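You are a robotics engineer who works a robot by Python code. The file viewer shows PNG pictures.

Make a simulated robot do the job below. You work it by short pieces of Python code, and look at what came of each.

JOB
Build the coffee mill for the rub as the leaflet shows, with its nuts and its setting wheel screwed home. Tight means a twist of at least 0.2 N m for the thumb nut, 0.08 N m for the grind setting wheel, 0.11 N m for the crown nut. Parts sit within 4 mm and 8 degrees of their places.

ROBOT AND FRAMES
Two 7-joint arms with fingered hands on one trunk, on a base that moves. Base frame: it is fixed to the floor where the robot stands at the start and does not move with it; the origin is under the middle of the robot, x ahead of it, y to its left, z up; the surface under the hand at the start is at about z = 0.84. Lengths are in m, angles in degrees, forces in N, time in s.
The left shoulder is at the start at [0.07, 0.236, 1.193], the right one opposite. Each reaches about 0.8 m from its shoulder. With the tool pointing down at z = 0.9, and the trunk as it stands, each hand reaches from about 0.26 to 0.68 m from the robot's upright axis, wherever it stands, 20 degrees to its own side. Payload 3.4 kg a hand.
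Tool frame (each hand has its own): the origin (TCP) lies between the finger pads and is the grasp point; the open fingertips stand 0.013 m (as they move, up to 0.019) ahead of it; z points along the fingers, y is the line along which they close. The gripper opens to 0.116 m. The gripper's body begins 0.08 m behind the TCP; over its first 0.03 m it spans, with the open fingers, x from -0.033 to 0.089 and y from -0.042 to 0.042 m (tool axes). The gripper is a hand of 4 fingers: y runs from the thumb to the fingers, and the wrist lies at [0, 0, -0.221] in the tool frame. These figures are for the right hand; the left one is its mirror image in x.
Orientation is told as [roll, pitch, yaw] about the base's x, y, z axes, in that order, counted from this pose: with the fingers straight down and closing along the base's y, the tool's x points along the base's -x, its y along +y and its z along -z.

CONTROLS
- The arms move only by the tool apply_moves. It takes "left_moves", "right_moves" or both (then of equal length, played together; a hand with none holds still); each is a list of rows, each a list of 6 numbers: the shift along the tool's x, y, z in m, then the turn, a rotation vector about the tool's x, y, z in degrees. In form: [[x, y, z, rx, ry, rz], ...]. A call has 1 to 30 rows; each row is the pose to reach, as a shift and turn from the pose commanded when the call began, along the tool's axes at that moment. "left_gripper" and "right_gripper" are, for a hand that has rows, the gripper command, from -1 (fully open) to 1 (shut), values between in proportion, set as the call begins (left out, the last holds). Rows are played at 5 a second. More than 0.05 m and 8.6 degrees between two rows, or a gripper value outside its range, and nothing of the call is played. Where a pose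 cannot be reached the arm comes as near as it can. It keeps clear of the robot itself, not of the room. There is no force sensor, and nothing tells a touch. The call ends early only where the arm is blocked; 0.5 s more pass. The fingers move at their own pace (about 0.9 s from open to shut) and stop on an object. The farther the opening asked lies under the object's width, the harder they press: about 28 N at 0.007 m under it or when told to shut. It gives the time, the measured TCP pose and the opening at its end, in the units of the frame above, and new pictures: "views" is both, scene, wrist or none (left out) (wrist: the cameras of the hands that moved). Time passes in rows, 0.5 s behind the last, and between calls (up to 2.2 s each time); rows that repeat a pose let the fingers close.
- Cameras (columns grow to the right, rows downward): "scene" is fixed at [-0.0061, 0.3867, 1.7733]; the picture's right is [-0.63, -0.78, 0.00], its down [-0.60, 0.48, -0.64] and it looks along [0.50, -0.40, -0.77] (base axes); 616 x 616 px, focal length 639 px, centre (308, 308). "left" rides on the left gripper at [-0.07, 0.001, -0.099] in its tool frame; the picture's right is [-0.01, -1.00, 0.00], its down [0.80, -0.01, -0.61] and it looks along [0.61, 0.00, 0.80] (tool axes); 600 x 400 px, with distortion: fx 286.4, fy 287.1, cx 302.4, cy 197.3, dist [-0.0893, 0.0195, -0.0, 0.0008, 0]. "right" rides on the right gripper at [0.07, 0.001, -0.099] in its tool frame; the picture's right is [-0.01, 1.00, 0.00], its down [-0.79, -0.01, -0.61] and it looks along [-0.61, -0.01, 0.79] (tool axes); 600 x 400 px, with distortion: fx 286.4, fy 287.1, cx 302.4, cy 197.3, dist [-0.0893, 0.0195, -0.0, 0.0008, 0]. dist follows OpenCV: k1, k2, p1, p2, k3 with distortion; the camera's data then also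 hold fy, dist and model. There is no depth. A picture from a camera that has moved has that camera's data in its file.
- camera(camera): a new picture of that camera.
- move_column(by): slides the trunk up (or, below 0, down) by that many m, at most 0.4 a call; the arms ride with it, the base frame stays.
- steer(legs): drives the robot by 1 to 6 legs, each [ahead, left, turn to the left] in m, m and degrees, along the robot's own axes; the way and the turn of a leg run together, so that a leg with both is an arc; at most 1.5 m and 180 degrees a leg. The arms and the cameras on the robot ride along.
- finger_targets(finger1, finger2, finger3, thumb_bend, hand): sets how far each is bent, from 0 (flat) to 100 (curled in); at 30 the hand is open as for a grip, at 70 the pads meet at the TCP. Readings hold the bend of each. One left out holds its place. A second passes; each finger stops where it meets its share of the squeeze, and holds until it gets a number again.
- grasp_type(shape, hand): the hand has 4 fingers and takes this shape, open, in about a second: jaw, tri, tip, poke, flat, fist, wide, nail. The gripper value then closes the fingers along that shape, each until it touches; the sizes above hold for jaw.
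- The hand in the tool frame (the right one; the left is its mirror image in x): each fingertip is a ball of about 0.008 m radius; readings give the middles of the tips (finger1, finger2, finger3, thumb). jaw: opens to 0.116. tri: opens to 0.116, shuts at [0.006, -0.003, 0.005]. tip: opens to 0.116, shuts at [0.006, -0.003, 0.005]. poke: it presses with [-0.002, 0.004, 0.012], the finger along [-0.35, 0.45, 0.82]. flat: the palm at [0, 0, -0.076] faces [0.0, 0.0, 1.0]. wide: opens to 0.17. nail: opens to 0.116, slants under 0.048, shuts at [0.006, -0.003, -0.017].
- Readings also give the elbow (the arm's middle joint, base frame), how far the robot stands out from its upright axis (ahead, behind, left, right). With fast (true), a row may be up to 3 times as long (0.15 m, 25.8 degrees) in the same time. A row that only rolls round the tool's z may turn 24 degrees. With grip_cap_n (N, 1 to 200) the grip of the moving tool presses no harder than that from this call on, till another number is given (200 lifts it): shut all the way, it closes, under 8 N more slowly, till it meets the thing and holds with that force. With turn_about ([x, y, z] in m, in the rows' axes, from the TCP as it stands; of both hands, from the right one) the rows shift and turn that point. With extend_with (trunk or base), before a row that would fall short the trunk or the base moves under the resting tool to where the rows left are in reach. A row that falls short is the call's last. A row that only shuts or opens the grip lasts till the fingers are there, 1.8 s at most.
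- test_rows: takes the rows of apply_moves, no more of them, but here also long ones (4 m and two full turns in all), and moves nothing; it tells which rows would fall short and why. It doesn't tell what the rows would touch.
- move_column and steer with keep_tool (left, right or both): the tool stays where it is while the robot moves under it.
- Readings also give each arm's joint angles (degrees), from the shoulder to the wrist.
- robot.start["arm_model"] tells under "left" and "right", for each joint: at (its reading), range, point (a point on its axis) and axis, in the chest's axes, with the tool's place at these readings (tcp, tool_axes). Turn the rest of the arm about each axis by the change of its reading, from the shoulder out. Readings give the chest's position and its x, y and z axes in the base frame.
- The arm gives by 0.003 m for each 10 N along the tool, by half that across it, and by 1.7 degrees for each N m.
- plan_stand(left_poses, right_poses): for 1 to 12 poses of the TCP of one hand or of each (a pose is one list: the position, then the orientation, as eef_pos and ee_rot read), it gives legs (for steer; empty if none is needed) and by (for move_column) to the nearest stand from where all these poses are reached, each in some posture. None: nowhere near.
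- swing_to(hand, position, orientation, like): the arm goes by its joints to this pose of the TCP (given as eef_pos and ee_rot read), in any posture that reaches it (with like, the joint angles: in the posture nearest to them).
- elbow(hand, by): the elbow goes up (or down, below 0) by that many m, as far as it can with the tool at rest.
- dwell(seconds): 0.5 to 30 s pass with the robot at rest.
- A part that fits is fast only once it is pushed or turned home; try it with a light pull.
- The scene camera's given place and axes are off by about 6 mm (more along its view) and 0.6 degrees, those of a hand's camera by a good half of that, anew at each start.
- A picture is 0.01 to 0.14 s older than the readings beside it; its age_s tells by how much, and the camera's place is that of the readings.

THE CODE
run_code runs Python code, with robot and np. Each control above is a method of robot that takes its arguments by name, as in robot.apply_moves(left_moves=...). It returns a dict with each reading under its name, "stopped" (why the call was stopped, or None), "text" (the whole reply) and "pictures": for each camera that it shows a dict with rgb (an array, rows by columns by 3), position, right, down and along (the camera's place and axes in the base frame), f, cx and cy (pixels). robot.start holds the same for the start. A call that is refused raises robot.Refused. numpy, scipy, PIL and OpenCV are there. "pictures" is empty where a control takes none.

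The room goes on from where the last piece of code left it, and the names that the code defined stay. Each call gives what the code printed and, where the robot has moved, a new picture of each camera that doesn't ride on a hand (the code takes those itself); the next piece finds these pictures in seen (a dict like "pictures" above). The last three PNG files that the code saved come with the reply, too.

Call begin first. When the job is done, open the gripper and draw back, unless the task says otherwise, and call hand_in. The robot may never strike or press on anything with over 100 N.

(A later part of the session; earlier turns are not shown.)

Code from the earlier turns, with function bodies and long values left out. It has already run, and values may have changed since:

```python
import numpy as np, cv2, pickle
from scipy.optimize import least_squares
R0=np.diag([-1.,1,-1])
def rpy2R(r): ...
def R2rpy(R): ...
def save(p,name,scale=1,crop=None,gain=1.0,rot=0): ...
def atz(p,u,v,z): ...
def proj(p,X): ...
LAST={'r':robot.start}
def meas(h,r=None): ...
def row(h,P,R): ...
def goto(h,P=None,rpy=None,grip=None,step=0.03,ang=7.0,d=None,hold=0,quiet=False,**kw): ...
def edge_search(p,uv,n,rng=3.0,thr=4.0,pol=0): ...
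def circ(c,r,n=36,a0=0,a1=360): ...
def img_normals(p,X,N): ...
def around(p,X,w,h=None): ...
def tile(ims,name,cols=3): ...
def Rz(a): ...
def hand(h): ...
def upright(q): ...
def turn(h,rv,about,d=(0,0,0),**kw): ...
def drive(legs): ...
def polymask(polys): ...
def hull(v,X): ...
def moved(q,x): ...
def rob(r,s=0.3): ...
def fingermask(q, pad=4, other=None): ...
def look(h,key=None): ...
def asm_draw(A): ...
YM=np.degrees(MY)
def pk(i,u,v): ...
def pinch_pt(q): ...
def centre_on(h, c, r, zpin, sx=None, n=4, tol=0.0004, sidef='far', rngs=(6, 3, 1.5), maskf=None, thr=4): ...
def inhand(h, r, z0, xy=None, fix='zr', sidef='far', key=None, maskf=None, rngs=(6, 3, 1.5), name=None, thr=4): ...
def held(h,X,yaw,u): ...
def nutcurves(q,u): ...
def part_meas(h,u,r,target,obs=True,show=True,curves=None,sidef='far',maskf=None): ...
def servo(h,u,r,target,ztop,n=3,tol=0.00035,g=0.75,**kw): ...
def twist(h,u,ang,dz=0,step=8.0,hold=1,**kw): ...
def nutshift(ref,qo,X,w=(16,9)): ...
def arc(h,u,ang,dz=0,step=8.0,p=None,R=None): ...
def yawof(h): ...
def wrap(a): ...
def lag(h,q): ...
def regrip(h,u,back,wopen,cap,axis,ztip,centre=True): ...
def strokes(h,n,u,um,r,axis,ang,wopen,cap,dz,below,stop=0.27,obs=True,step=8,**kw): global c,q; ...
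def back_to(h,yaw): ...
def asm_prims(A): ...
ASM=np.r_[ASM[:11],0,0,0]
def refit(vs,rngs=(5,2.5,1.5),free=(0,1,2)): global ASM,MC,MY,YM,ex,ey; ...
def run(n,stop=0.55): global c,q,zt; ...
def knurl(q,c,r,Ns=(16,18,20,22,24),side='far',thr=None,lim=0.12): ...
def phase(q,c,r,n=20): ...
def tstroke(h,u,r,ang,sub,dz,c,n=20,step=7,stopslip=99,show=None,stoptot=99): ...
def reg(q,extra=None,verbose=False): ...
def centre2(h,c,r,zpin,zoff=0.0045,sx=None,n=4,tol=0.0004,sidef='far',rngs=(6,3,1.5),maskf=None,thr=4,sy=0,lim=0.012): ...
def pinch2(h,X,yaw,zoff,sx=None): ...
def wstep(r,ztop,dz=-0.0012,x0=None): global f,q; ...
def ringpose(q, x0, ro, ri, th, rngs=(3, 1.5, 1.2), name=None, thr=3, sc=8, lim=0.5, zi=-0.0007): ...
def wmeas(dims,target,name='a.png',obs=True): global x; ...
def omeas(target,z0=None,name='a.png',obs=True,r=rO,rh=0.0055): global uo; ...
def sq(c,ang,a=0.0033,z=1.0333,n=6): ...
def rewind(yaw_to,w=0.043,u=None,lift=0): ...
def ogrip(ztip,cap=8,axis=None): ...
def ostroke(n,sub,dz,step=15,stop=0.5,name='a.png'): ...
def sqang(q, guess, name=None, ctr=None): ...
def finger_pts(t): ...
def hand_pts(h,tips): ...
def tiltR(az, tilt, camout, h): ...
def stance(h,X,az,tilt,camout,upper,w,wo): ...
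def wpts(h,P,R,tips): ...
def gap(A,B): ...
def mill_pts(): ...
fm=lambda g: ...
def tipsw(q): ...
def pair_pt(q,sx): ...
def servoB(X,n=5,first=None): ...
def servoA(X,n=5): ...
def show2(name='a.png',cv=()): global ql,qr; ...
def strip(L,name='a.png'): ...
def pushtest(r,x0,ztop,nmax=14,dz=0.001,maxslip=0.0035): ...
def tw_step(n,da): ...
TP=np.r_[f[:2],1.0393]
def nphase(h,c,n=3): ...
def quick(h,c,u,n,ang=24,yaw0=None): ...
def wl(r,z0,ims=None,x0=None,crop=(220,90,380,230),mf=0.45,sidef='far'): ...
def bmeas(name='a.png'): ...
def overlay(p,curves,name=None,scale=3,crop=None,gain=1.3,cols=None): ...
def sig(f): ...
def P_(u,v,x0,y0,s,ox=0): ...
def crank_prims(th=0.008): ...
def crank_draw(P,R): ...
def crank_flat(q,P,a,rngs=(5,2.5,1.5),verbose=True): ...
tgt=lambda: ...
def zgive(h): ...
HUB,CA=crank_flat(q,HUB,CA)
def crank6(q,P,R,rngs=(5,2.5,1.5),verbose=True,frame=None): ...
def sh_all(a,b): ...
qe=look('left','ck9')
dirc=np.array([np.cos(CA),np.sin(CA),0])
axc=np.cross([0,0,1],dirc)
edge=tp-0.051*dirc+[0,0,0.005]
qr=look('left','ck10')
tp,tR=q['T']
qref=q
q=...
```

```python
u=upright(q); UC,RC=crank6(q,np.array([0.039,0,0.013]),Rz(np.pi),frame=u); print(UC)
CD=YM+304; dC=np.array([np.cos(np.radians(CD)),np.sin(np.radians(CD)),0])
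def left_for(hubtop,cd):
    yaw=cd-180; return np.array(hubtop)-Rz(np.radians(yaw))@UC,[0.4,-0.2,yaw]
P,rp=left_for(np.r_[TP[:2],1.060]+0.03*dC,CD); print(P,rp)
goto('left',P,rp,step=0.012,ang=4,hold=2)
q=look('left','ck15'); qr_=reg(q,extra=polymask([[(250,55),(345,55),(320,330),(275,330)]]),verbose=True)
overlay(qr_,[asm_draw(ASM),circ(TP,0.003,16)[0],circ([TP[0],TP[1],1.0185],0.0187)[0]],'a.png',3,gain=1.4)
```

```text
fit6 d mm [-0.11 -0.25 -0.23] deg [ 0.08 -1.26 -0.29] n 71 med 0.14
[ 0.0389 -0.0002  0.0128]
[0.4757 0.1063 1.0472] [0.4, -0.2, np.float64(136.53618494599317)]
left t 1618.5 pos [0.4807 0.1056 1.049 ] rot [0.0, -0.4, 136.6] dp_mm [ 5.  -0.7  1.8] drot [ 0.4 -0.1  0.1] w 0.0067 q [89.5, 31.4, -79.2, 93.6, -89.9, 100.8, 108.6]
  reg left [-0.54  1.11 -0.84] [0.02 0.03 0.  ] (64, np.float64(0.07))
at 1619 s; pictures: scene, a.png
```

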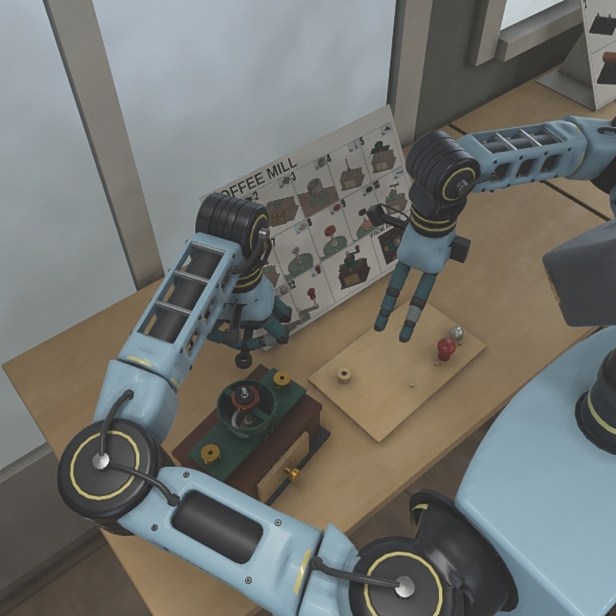

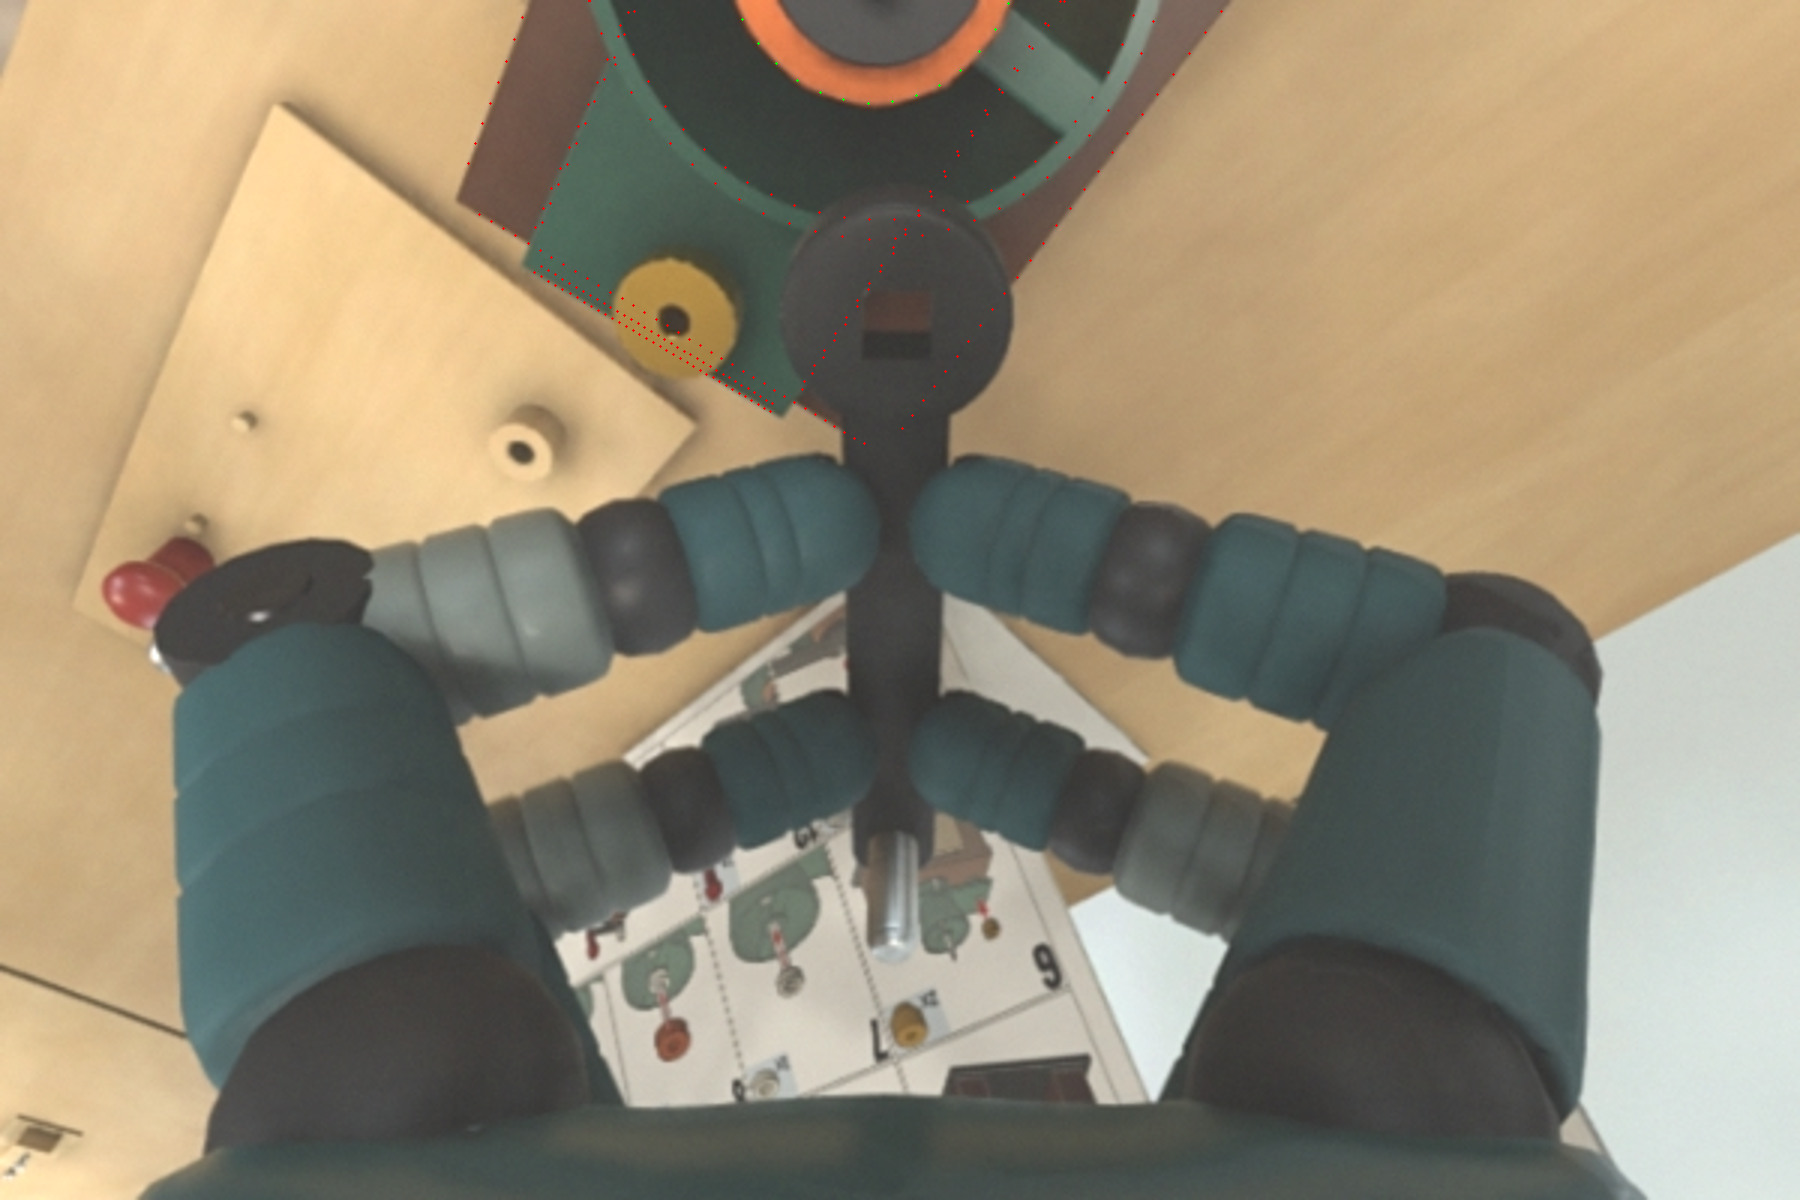

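```python
nC=np.cross([0,0,1],dC)
P,rp=left_for(np.r_[TP[:2],1.054]+0.002*dC+0.020*nC,CD)
goto('left',P-[0.004,0,0.001],rp,step=0.012,hold=2)
HM=polymask([[(250,55),(345,55),(320,330),(275,330)]])
q=look('left','ck16'); qr_=reg(q,extra=HM,verbose=True)
overlay(qr_,[asm_draw(ASM),circ(TP,0.003,16)[0],circ([TP[0],TP[1],1.0185],0.0187)[0]],'a.png',3,gain=1.4)
overlay(qr_,[],'b.png',16,crop=around(qr_,TP-[0,0,0.008],36,36),gain=1.4)
```

```text
left t 1620.0 pos [0.4708 0.1386 1.0417] rot [0.0, -0.4, 136.7] dp_mm [ 5.6 -1.5  1.5] drot [ 0.4 -0.1  0.2] w 0.0067 q [88.2, 38.4, -78.9, 99.1, -89.8, 100.4, 107.2]
  reg left [-0.02  0.93  0.01] [0.   0.02 0.  ] (65, np.float64(0.11))
at 1620 s; pictures: scene, a.png, b.png
```

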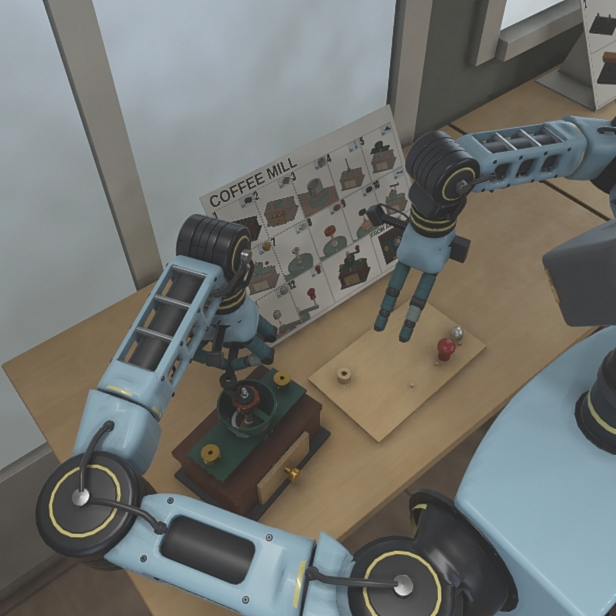

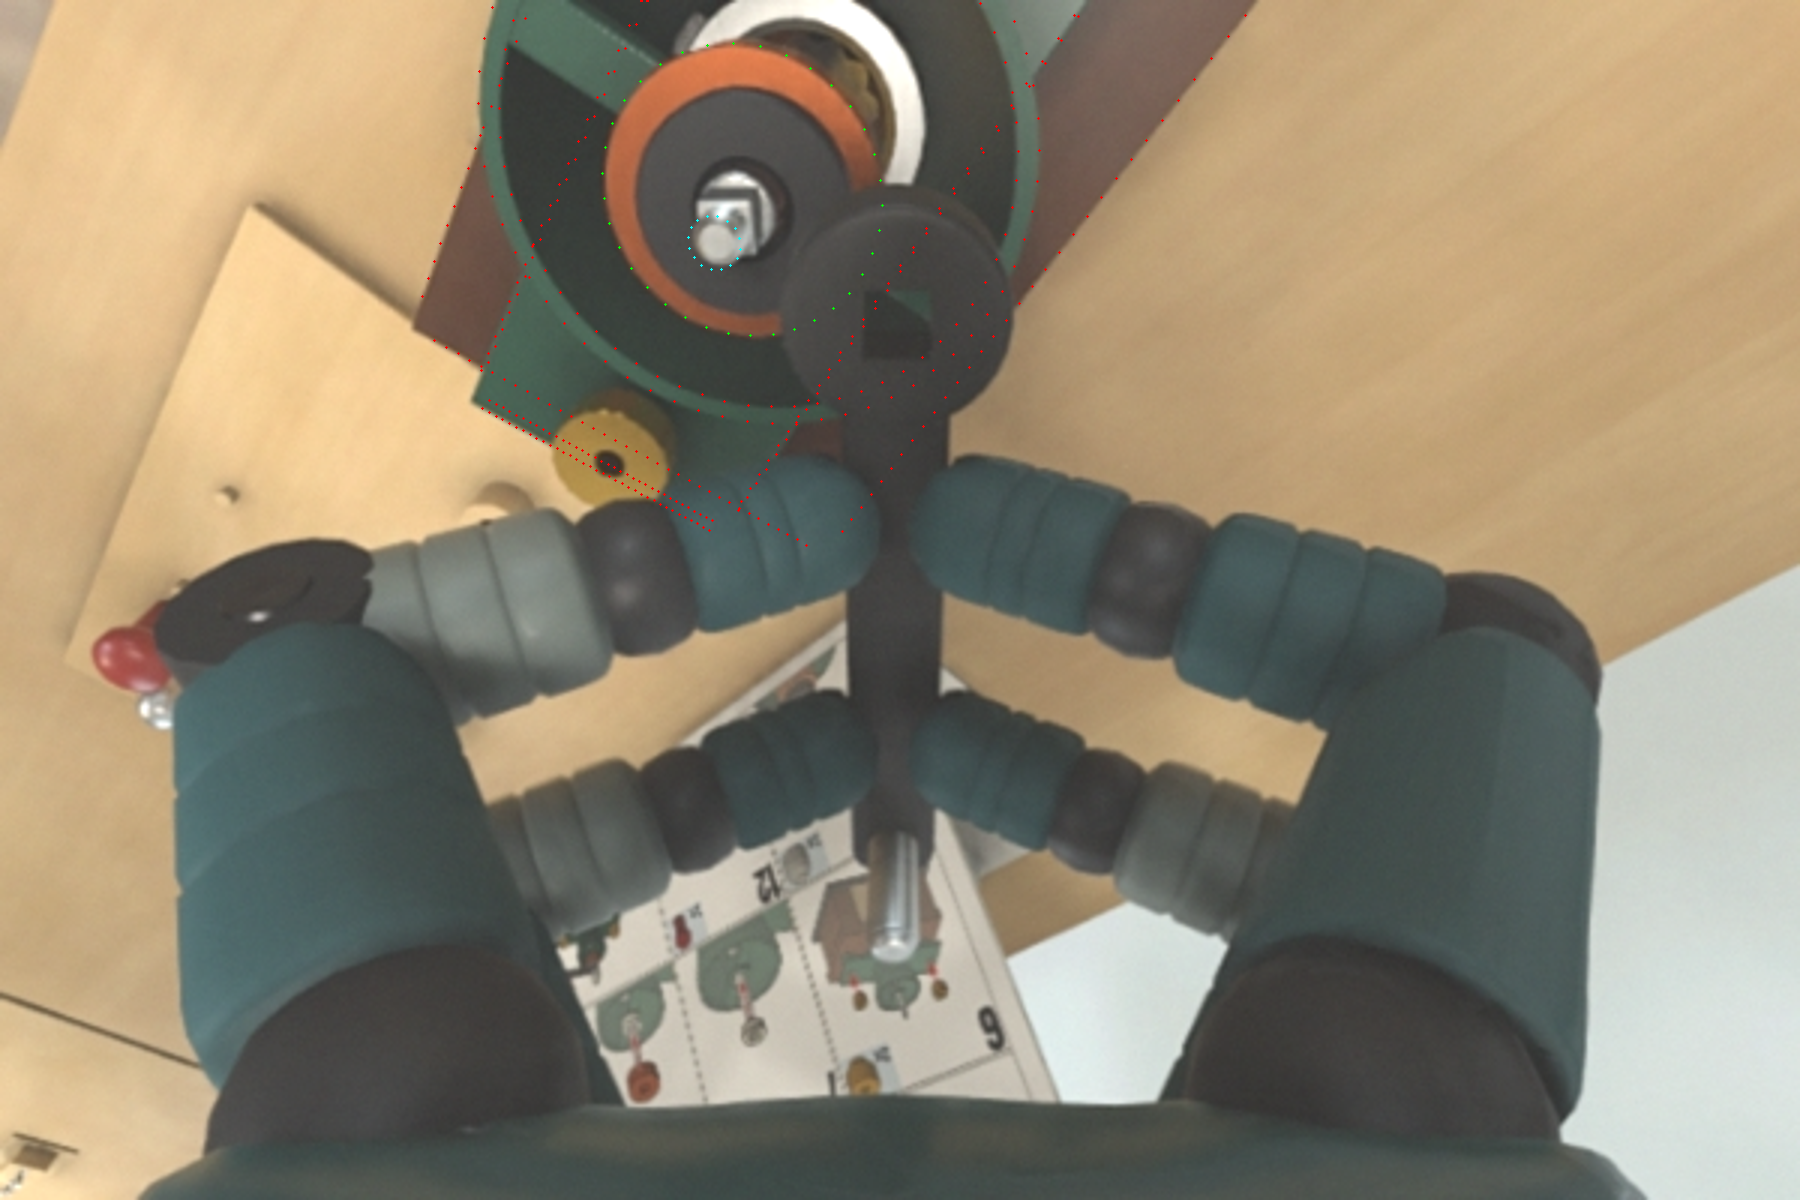

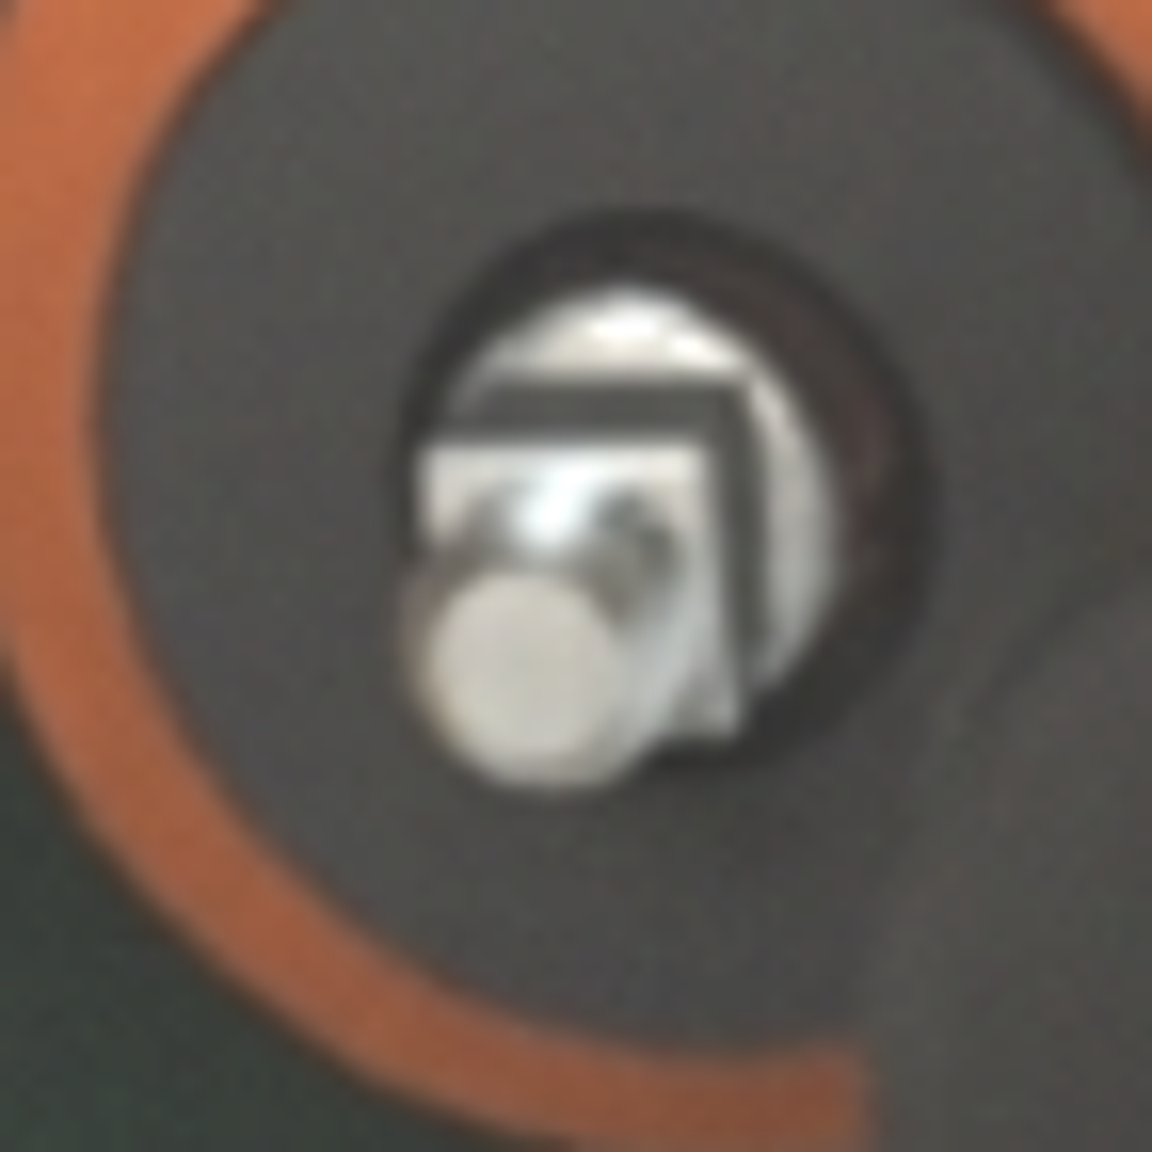

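```python
cr=around(qr_,TP-[0,0,0.008],36,36)
S=[atz(qr_,*P_(u,v,cr[0],cr[1],16),1.0333) for u,v in ((418,447),(705,447),(738,735))]
ang=lambda d:np.degrees(np.arctan2(d[1],d[0]))
print('sq',np.linalg.norm(S[1]-S[0]),np.linalg.norm(S[2]-S[1]),ang(S[1]-S[0])%90,ang(S[2]-S[1])%90,'ctr',(S[0]+S[2])/2)
print('tip',atz(qr_,*P_(530,668,cr[0],cr[1],16),1.0393))
def wheel_fit(v,mask=None,c=None,r=0.0187,rngs=(4,2,1.5),sidef='all'):
    x=np.array(TP[:2] if c is None else c[:2],float)
    for rng in rngs:
        X,N=circ([x[0],x[1],1.0185],r,90); uv,nn=img_normals(v,X,N); e,ok,b=edge_search(v,uv,nn,rng,6)
        ui=np.clip(np.round(uv).astype(int),0,[599,399])
        if mask is not None: ok&=~mask[ui[:,1],ui[:,0]]
        f=((v['position']-X)*N).sum(1)/np.linalg.norm(v['position']-X,axis=1); ok&=f<0.08
        s_=least_squares(lambda y:((proj(v,circ([y[0],y[1],1.0185],r,90)[0][ok])-e[ok])*nn[ok]).sum(1),x,loss='cauchy',f_scale=0.3,x_scale=1e-3); x=s_.x
    return x,ok.sum(),np.median(np.abs(s_.fun))
print('wheel',wheel_fit(qr_,HM|fingermask(q)))
u=upright(q); UC,RC=crank6(q,UC,Rz(np.pi),frame=u); print(UC)
tp,tR=qr_['T']; print('hub',tp+tR@R0@UC,'dir',ang(tR@R0@RC@[1,0,0])%90)
# observer candidates
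Pl,rl=left_for(np.r_[TP[:2],1.0325],CD); 
def nail_pts(P,R):
    A=wpts('left',P,R,LAST['r']['left_fingertips']); K=np.array([[x,y,-0.05] for x in(-0.019,0.019) for y in(-0.06,0.06)])@R.T+P
    return np.vstack([A[0],K]),np.r_[A[1],[0.014]*4],np.r_[A[2],['kn']*4]
MP=mill_pts(); tw_=LAST['r']['right_fingertips']
for az in (200,215,226,240):
  for dist,z in ((0.11,1.02),(0.12,1.01)):
    R,_=tiltR(az,38,True,'right'); P=np.r_[TP[:2]+dist*np.array([np.cos(np.radians(az)),np.sin(np.radians(az))]),z]
    B=wpts('right',P,R,tw_); g=min(gap(B,nail_pts(Pl+[0,0,dz],rpy2R(rl)))[0] for dz in(0,0.025))
    t=robot.test_rows(right_moves=[row('right',P,R)])['text'].split('\n')[0]
    print(az,dist,np.round(R2rpy(R),1),'gapL',round(g,3),'gapM',round(gap(B,MP)[0],3),'cam',P+R@[0.07,0,-0.099],t[:120])
```

```text
sq 0.006359033759676406 0.006282195967701092 46.30915311515156 48.55440334138215 ctr [0.426  0.1543 1.0333]
tip [0.426  0.1542 1.0393]
wheel (array([0.4262, 0.154 ]), np.int64(45), np.float64(0.14263941925006723))
  fit6 d mm [ 0.09 -0.06  0.15] deg [ 1.11 -1.12 -0.3 ] n 43 med 0.1
[ 0.039  -0.0003  0.0129]
hub [0.4431 0.1664 1.0545] dir 46.364340783922444
200 0.11 [  0. -38.  20.] gapL 0.056 gapM 0.098 cam [0.2134 0.0765 1.0549] every row is in reach
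200 0.12 [  0. -38.  20.] gapL 0.067 gapM 0.101 cam [0.204  0.0731 1.0449] every row is in reach
215 0.11 [  0. -38.  35.] gapL 0.045 gapM 0.086 cam [0.2407 0.0242 1.0549] every row is in reach
215 0.12 [  0. -38.  35.] gapL 0.058 gapM 0.086 cam [0.2325 0.0184 1.0449] every row is in reach
226 0.11 [  0. -38.  46.] gapL 0.037 gapM 0.08 cam [ 0.2688 -0.0088  1.0549] every row is in reach
226 0.12 [  0. -38.  46.] gapL 0.049 gapM 0.079 cam [ 0.2619 -0.016   1.0449] every row is in reach
240 0.11 [  0. -38.  60.] gapL 0.033 gapM 0.076 cam [ 0.3128 -0.0419  1.0549] every row is in reach
240 0.12 [  0. -38.  60.] gapL 0.043 gapM 0.074 cam [ 0.3078 -0.0506  1.0449] every row is in reach
at 1620 s; pictures: scene
```

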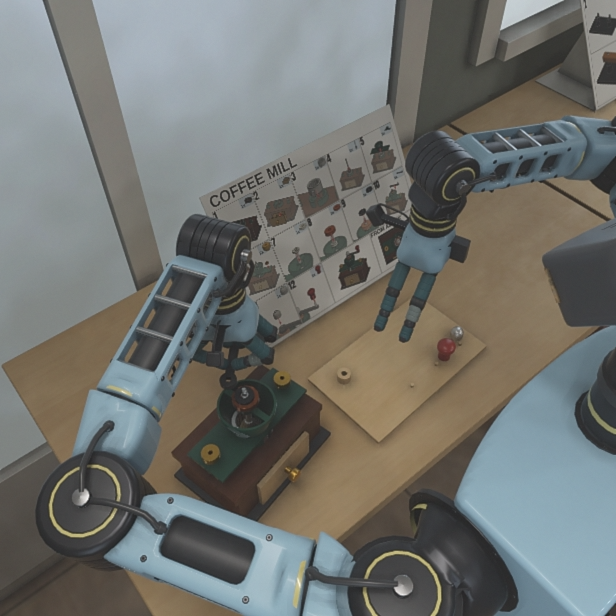

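```python
def obsR(az,dist,z,tilt=38):
    R,_=tiltR(az,tilt,True,'right'); return np.r_[TP[:2]+dist*np.array([np.cos(np.radians(az)),np.sin(np.radians(az))]),z],R
goto('right',[0.37,-0.12,1.08],[0,0,125],ang=8,quiet=True)
goto('right',[0.36,-0.09,1.08],[0,0,50],ang=8)
P,R=obsR(228,0.17,1.04); goto('right',P,R,ang=7)
P,R=obsR(228,0.105,1.02); goto('right',P,R,step=0.02,hold=1)
o=look('right','ck17r'); save(o,'a.png',3,gain=1.3); print(LAST['bad'])
```

```text
right t 1625.7 pos [ 0.3586 -0.0963  1.0785] rot [0.0, 0.2, 50.3] dp_mm [-1.4 -6.3 -1.5] drot [-0.2  0.1  0.3] w 0.1697 q [104.8, 40.1, -87.8, 120.9, -74.2, 94.4, 121.3]
!!! STOPPED/SHORT None 
 t: 1627.3
left_eef_pos: [0.4706, 0.1398, 1.0409]
left_ee_rot: [0.0, -0.4, 136.7]
left_grip_width: 0.0072
left_shape: nail
left_bend: [75.0, 74.0, 74.0, 49.0]
left_fingertips: [[-0.0189, 0.0081, -0.0194], [0.019, 0.0097, -0.0193], [0.0188, -0.0097, -0.0188], [-0.0192, -0.0099, -0.0191]]
left_joint angles: [89.4, 38.5, -79.8, 98.9, -88.9, 100.1, 107.0]
left_elbow: [0.2991, 0.3825, 1.2123]
right_eef_pos: [0.318, 0.0036, 1.0458]
right_ee_rot: [0.0, -30.9, 48.6]
right_grip_width: 0.1697
right_shape: wide
right_bend: [0.0, 0.0, 0.0, 0.0]
right_fingertips: [[0.0203, 0.0944, -0.0135], [-0.0188, 0.094, -0.014], [-0.0182, -0.094, -0.0137], [0.0195, -0.0953, -0.0139]]
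right_joint angles: [100.2, 38.4, 
right t 1627.3 pos [0.318  0.0036 1.0458] rot [0.0, -30.9, 48.6] dp_mm [0. 0. 0.] drot [0. 0. 0.] w 0.1697 q [100.2, 38.4, -91.0, 144.0, -108.1, 70.6, 152.1]
right t 1629.0 pos [0.3584 0.0746 1.0191] rot [-0.3, -38.2, 48.4] dp_mm [ 2.8 -1.2 -0.9] drot [-0.  -0.3  0.2] w 0.1697 q [93.5, 24.7, -96.1, 132.0, -126.1, 67.1, 157.9]
True
at 1629 s; pictures: scene, a.png
```

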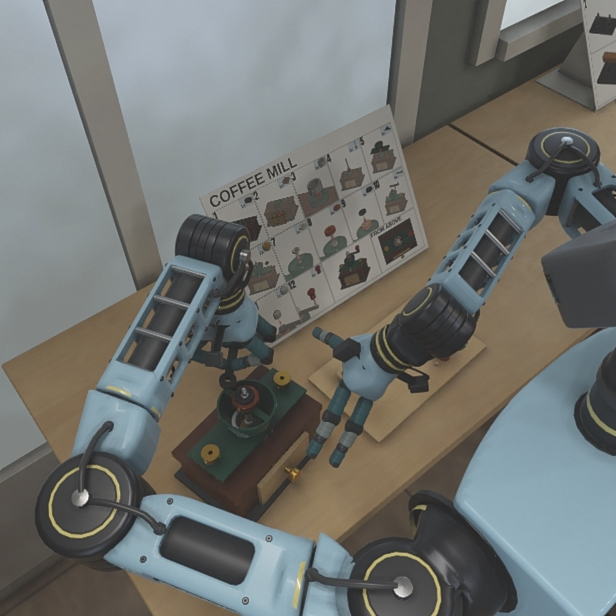

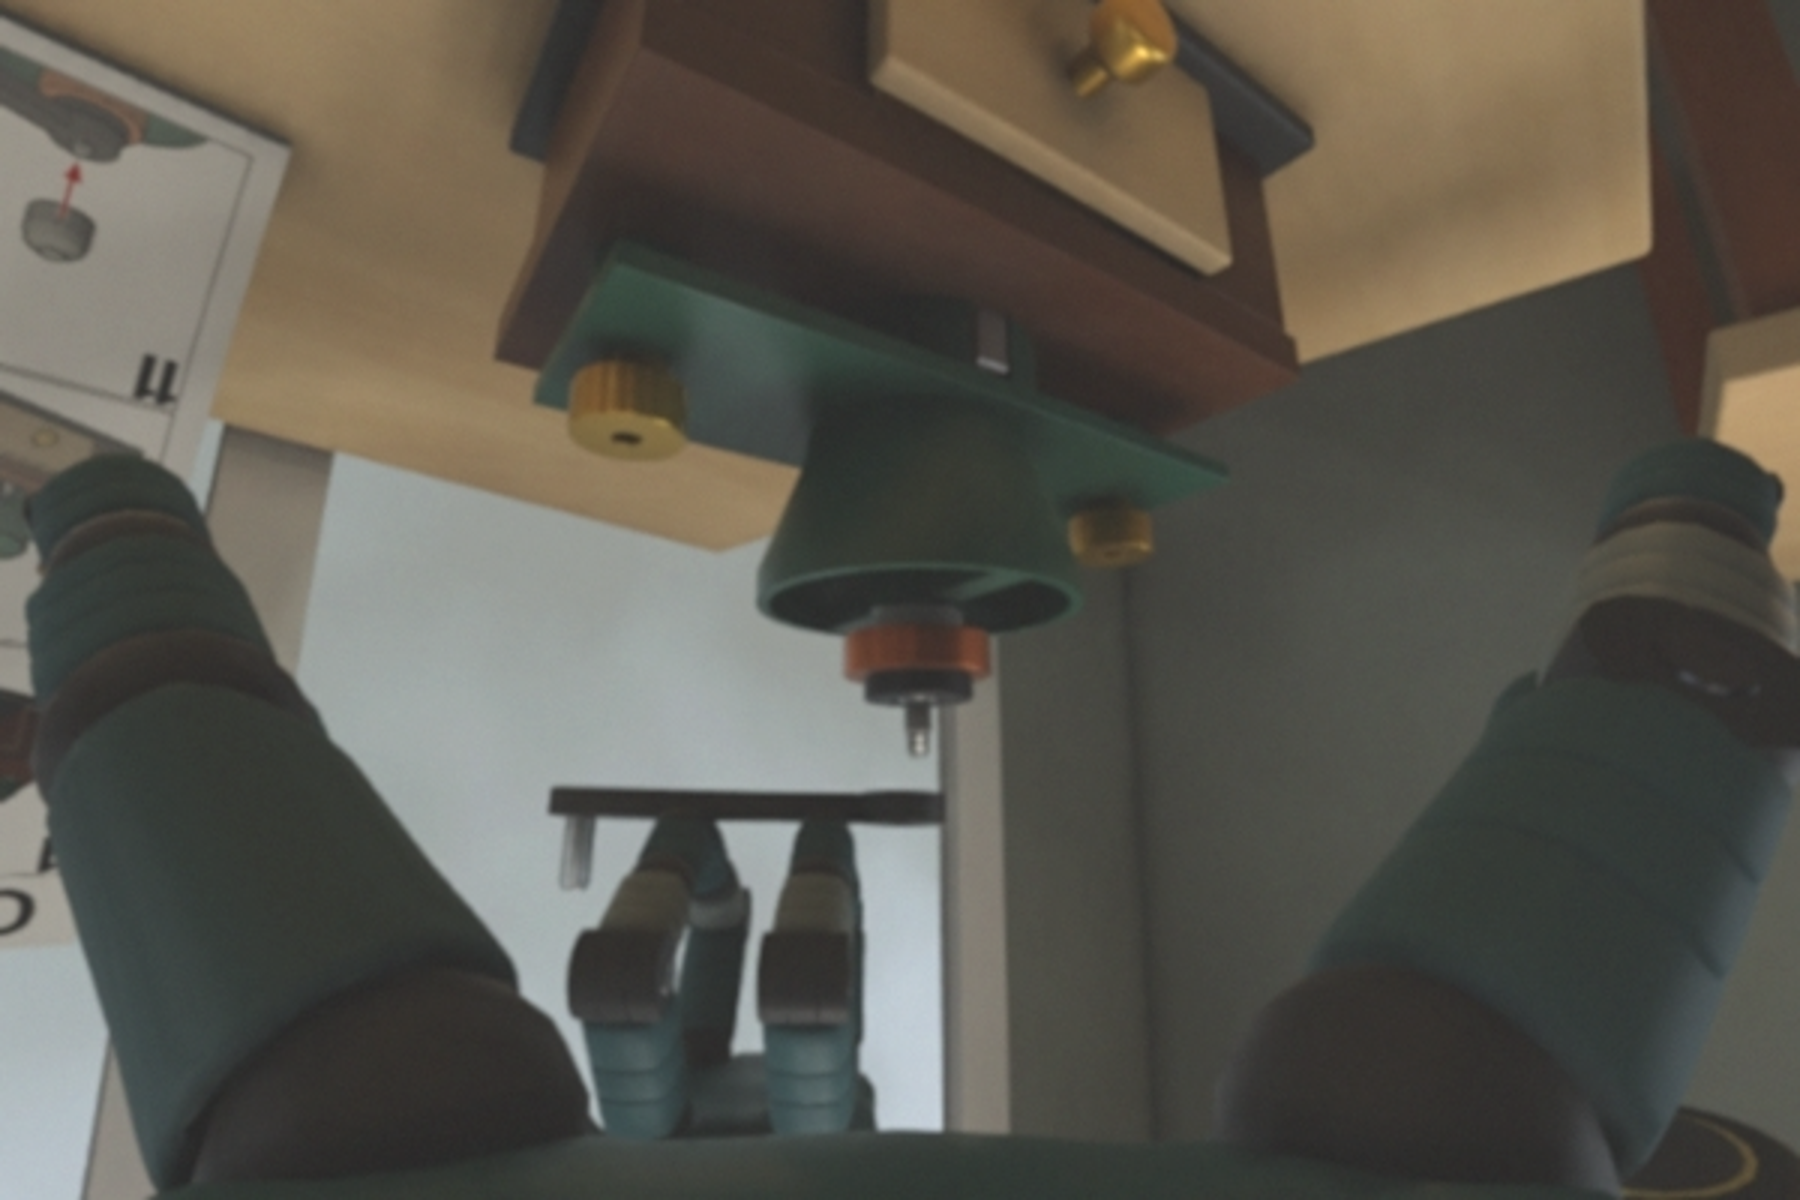

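```python
LAST['bad']=False
def crank_state(name='a.png',obs=True):
    global UC,RC
    q=look('left','ckl'); u=upright(q); UC,RC=crank6(q,UC,Rz(np.pi),frame=u,verbose=False)
    v=reg(q,extra=HM); w,n,m=wheel_fit(v,HM|fingermask(q),rngs=(5,2.5,1.5))
    tp,tR=v['T']; hub=tp+tR@R0@UC; Rw=tR@R0@RC; e=w-hub[:2]
    print(' UC',UC,'hubtop z',round(hub[2],4),'wheel',w,n,round(m,2),'err along/side mm',np.round([e@dC[:2]*1000,e@nC[:2]*1000],2),'dir',round(ang(Rw@[1,0,0])%360,1),'give',round(zgive('left'),1),'w',LAST['r']['left_grip_width'])
    ims=[overlay(v,[circ([w[0],w[1],1.0185],0.0187)[0]],None,7,crop=(240,25,360,145),gain=1.7)]
    if obs:
        o=look('right','ckr'); ims.append(overlay(o,[],None,7,crop=(235,190,355,310),gain=1.9).rotate(180))
    tile(ims,name,2)
    return v,hub,np.r_[e,0]
tp,tR=qr_['T']; hub=tp+tR@R0@UC
goto('left',d=np.r_[TP[:2]-hub[:2],1.052-hub[2]],step=0.008,hold=2)
v,hub,e=crank_state()
```

```text
left t 1630.2 pos [0.4547 0.1283 1.0375] rot [0.0, -0.4, 136.7] dp_mm [ 6.7  0.7 -0.2] drot [ 0.4 -0.1  0.2] w 0.0069 q [88.1, 38.2, -79.1, 102.8, -89.3, 100.1, 111.0]
 UC [ 0.0381 -0.0001  0.0126] hubtop z 1.0514 wheel [0.4263 0.154 ] 23 0.14 err along/side mm [-0.34 -0.79] dir 316.5 give -0.2 w 0.0069
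at 1630 s; pictures: scene, a.png
```

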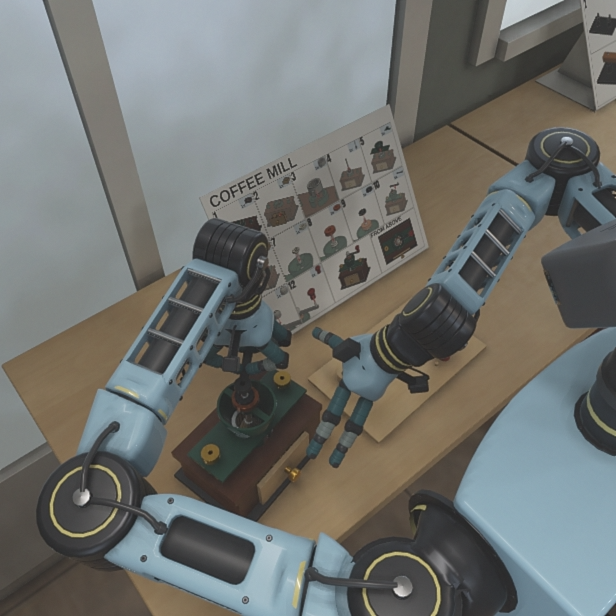

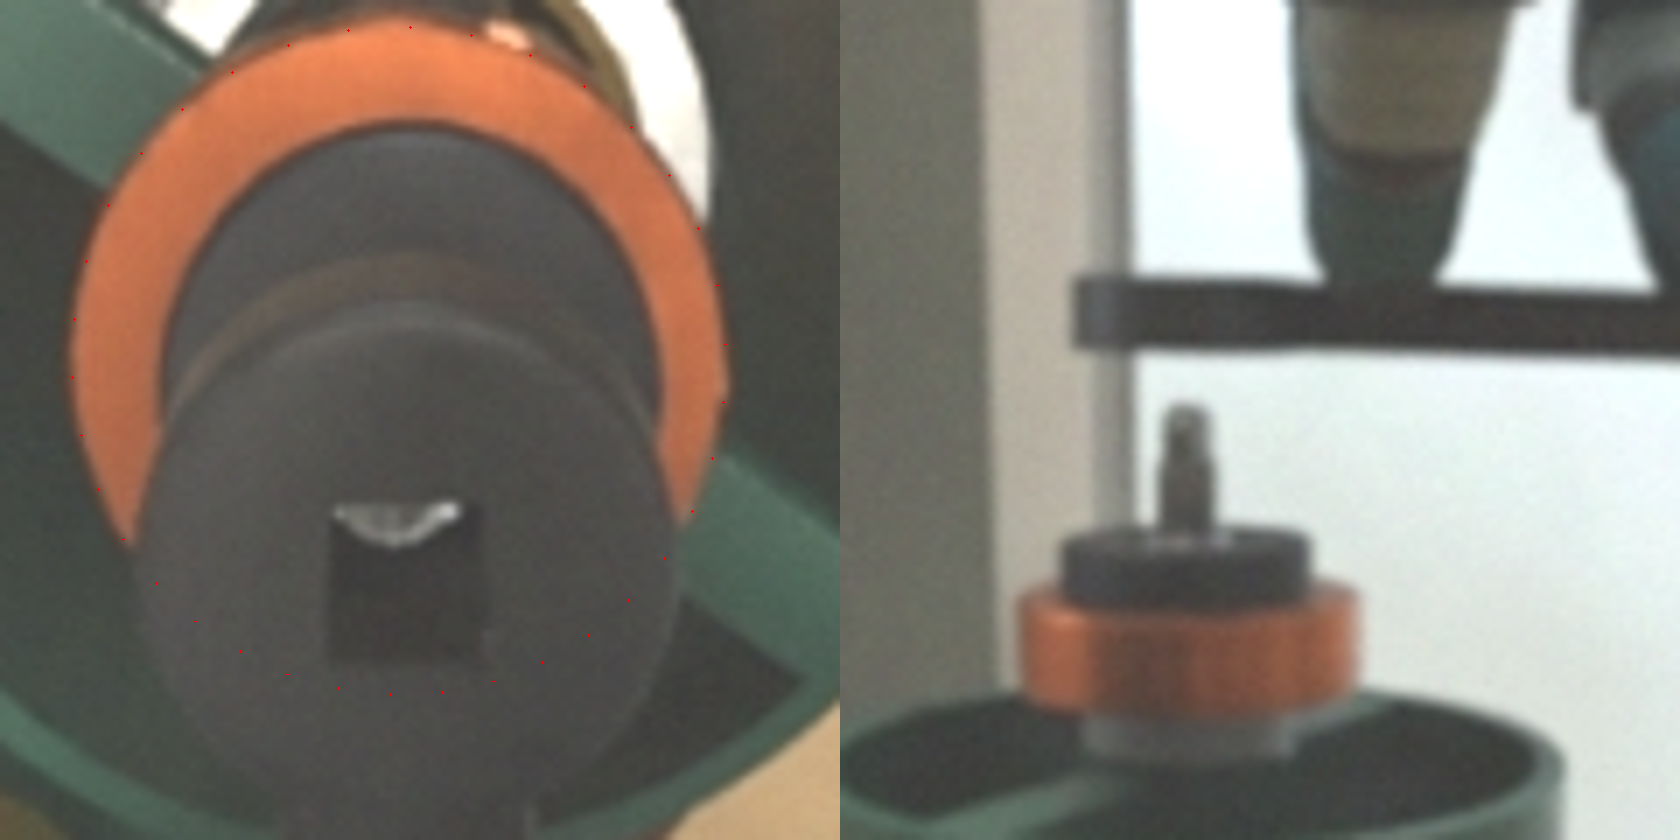

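```python
goto('left',d=-0.0007*nC+0.0002*dC+[0,0,-0.0038],step=0.002,hold=2)
v,hub,e=crank_state()
```

```text
left t 1631.1 pos [0.4528 0.1269 1.0336] rot [0.0, -0.4, 136.7] dp_mm [ 5.2 -0.  -0.3] drot [ 0.4 -0.1  0.2] w 0.0069 q [87.7, 38.3, -79.4, 103.1, -89.6, 99.7, 111.2]
 UC [ 0.0387 -0.0004  0.0124] hubtop z 1.0473 wheel [0.4263 0.154 ] 30 0.17 err along/side mm [ 0.88 -0.41] dir 316.6 give -0.3 w 0.0069
at 1631 s; pictures: scene, a.png
```

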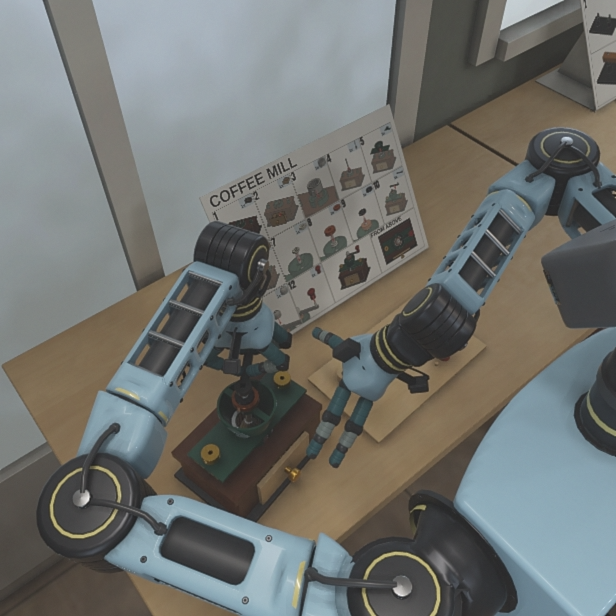

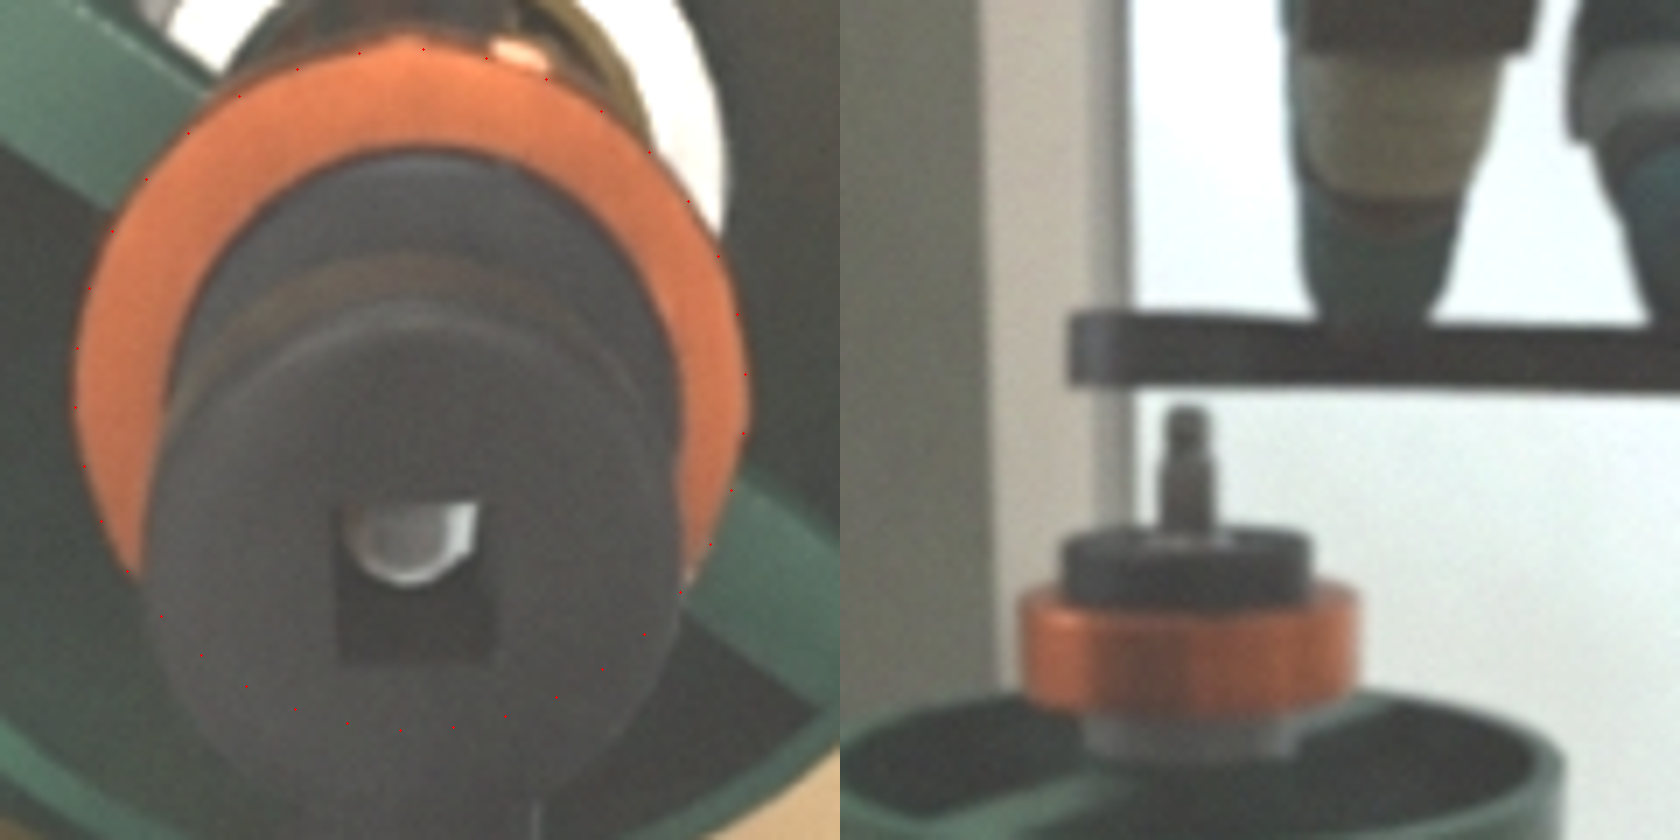

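```python
goto('left',d=-0.0003*nC+0.0008*dC+[0,0,-0.0012],step=0.002,hold=2)
v,hub,e=crank_state()
```

```text
left t 1632.0 pos [0.4533 0.1248 1.0333] rot [0.0, -0.4, 136.7] dp_mm [ 5.3 -1.4  0.6] drot [ 0.4 -0.1  0.2] w 0.0069 q [87.6, 38.1, -79.4, 103.1, -89.7, 99.6, 111.3]
 UC [ 0.0388 -0.0003  0.0128] hubtop z 1.0468 wheel [0.4263 0.1539] 29 0.24 err along/side mm [0.1  0.67] dir 316.6 give 0.6 w 0.0069
at 1632 s; pictures: scene, a.png
```

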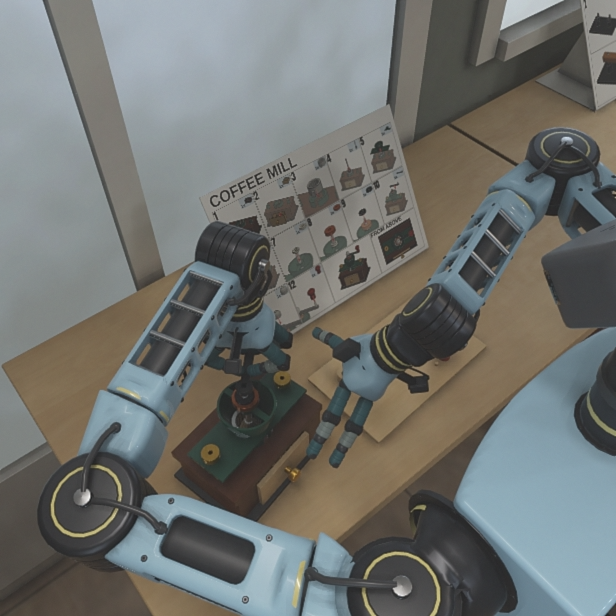

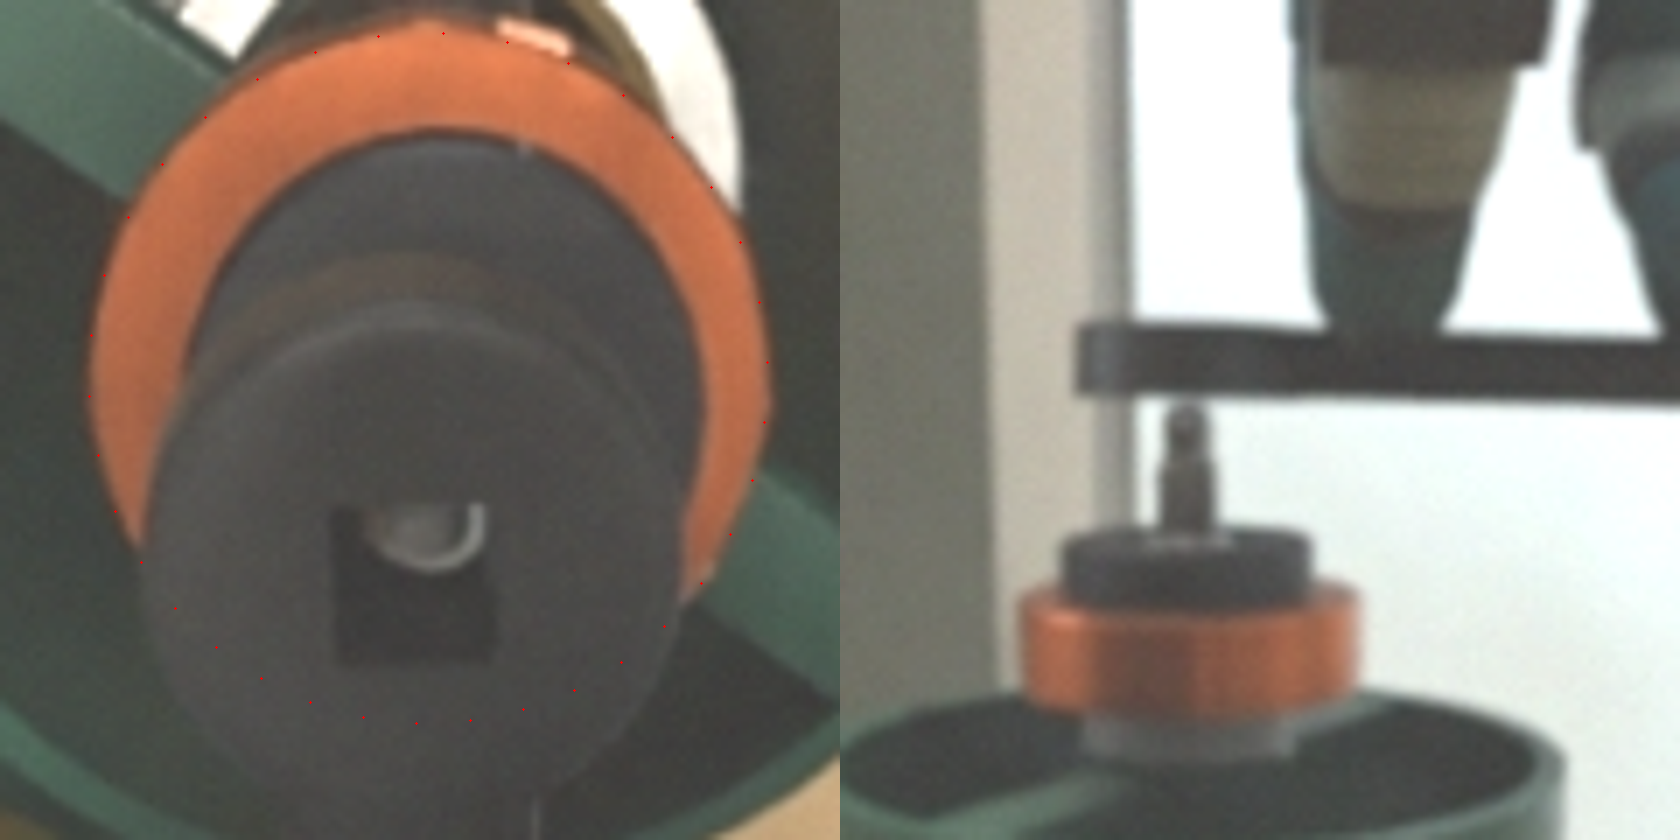

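```python
goto('left',d=0.0003*nC+[0,0,-0.0022],step=0.001,hold=2)
v,hub,e=crank_state()
```

```text
left t 1633.1 pos [0.4531 0.1265 1.03  ] rot [0.0, -0.4, 136.7] dp_mm [ 4.9  0.1 -0.5] drot [ 0.4 -0.1  0.2] w 0.0068 q [87.4, 38.3, -79.6, 103.1, -90.0, 99.3, 111.1]
 UC [ 0.0389 -0.0002  0.0128] hubtop z 1.044 wheel [0.4263 0.1539] 36 0.21 err along/side mm [ 0.41 -0.4 ] dir 316.5 give -0.5 w 0.0068
at 1633 s; pictures: scene, a.png
```

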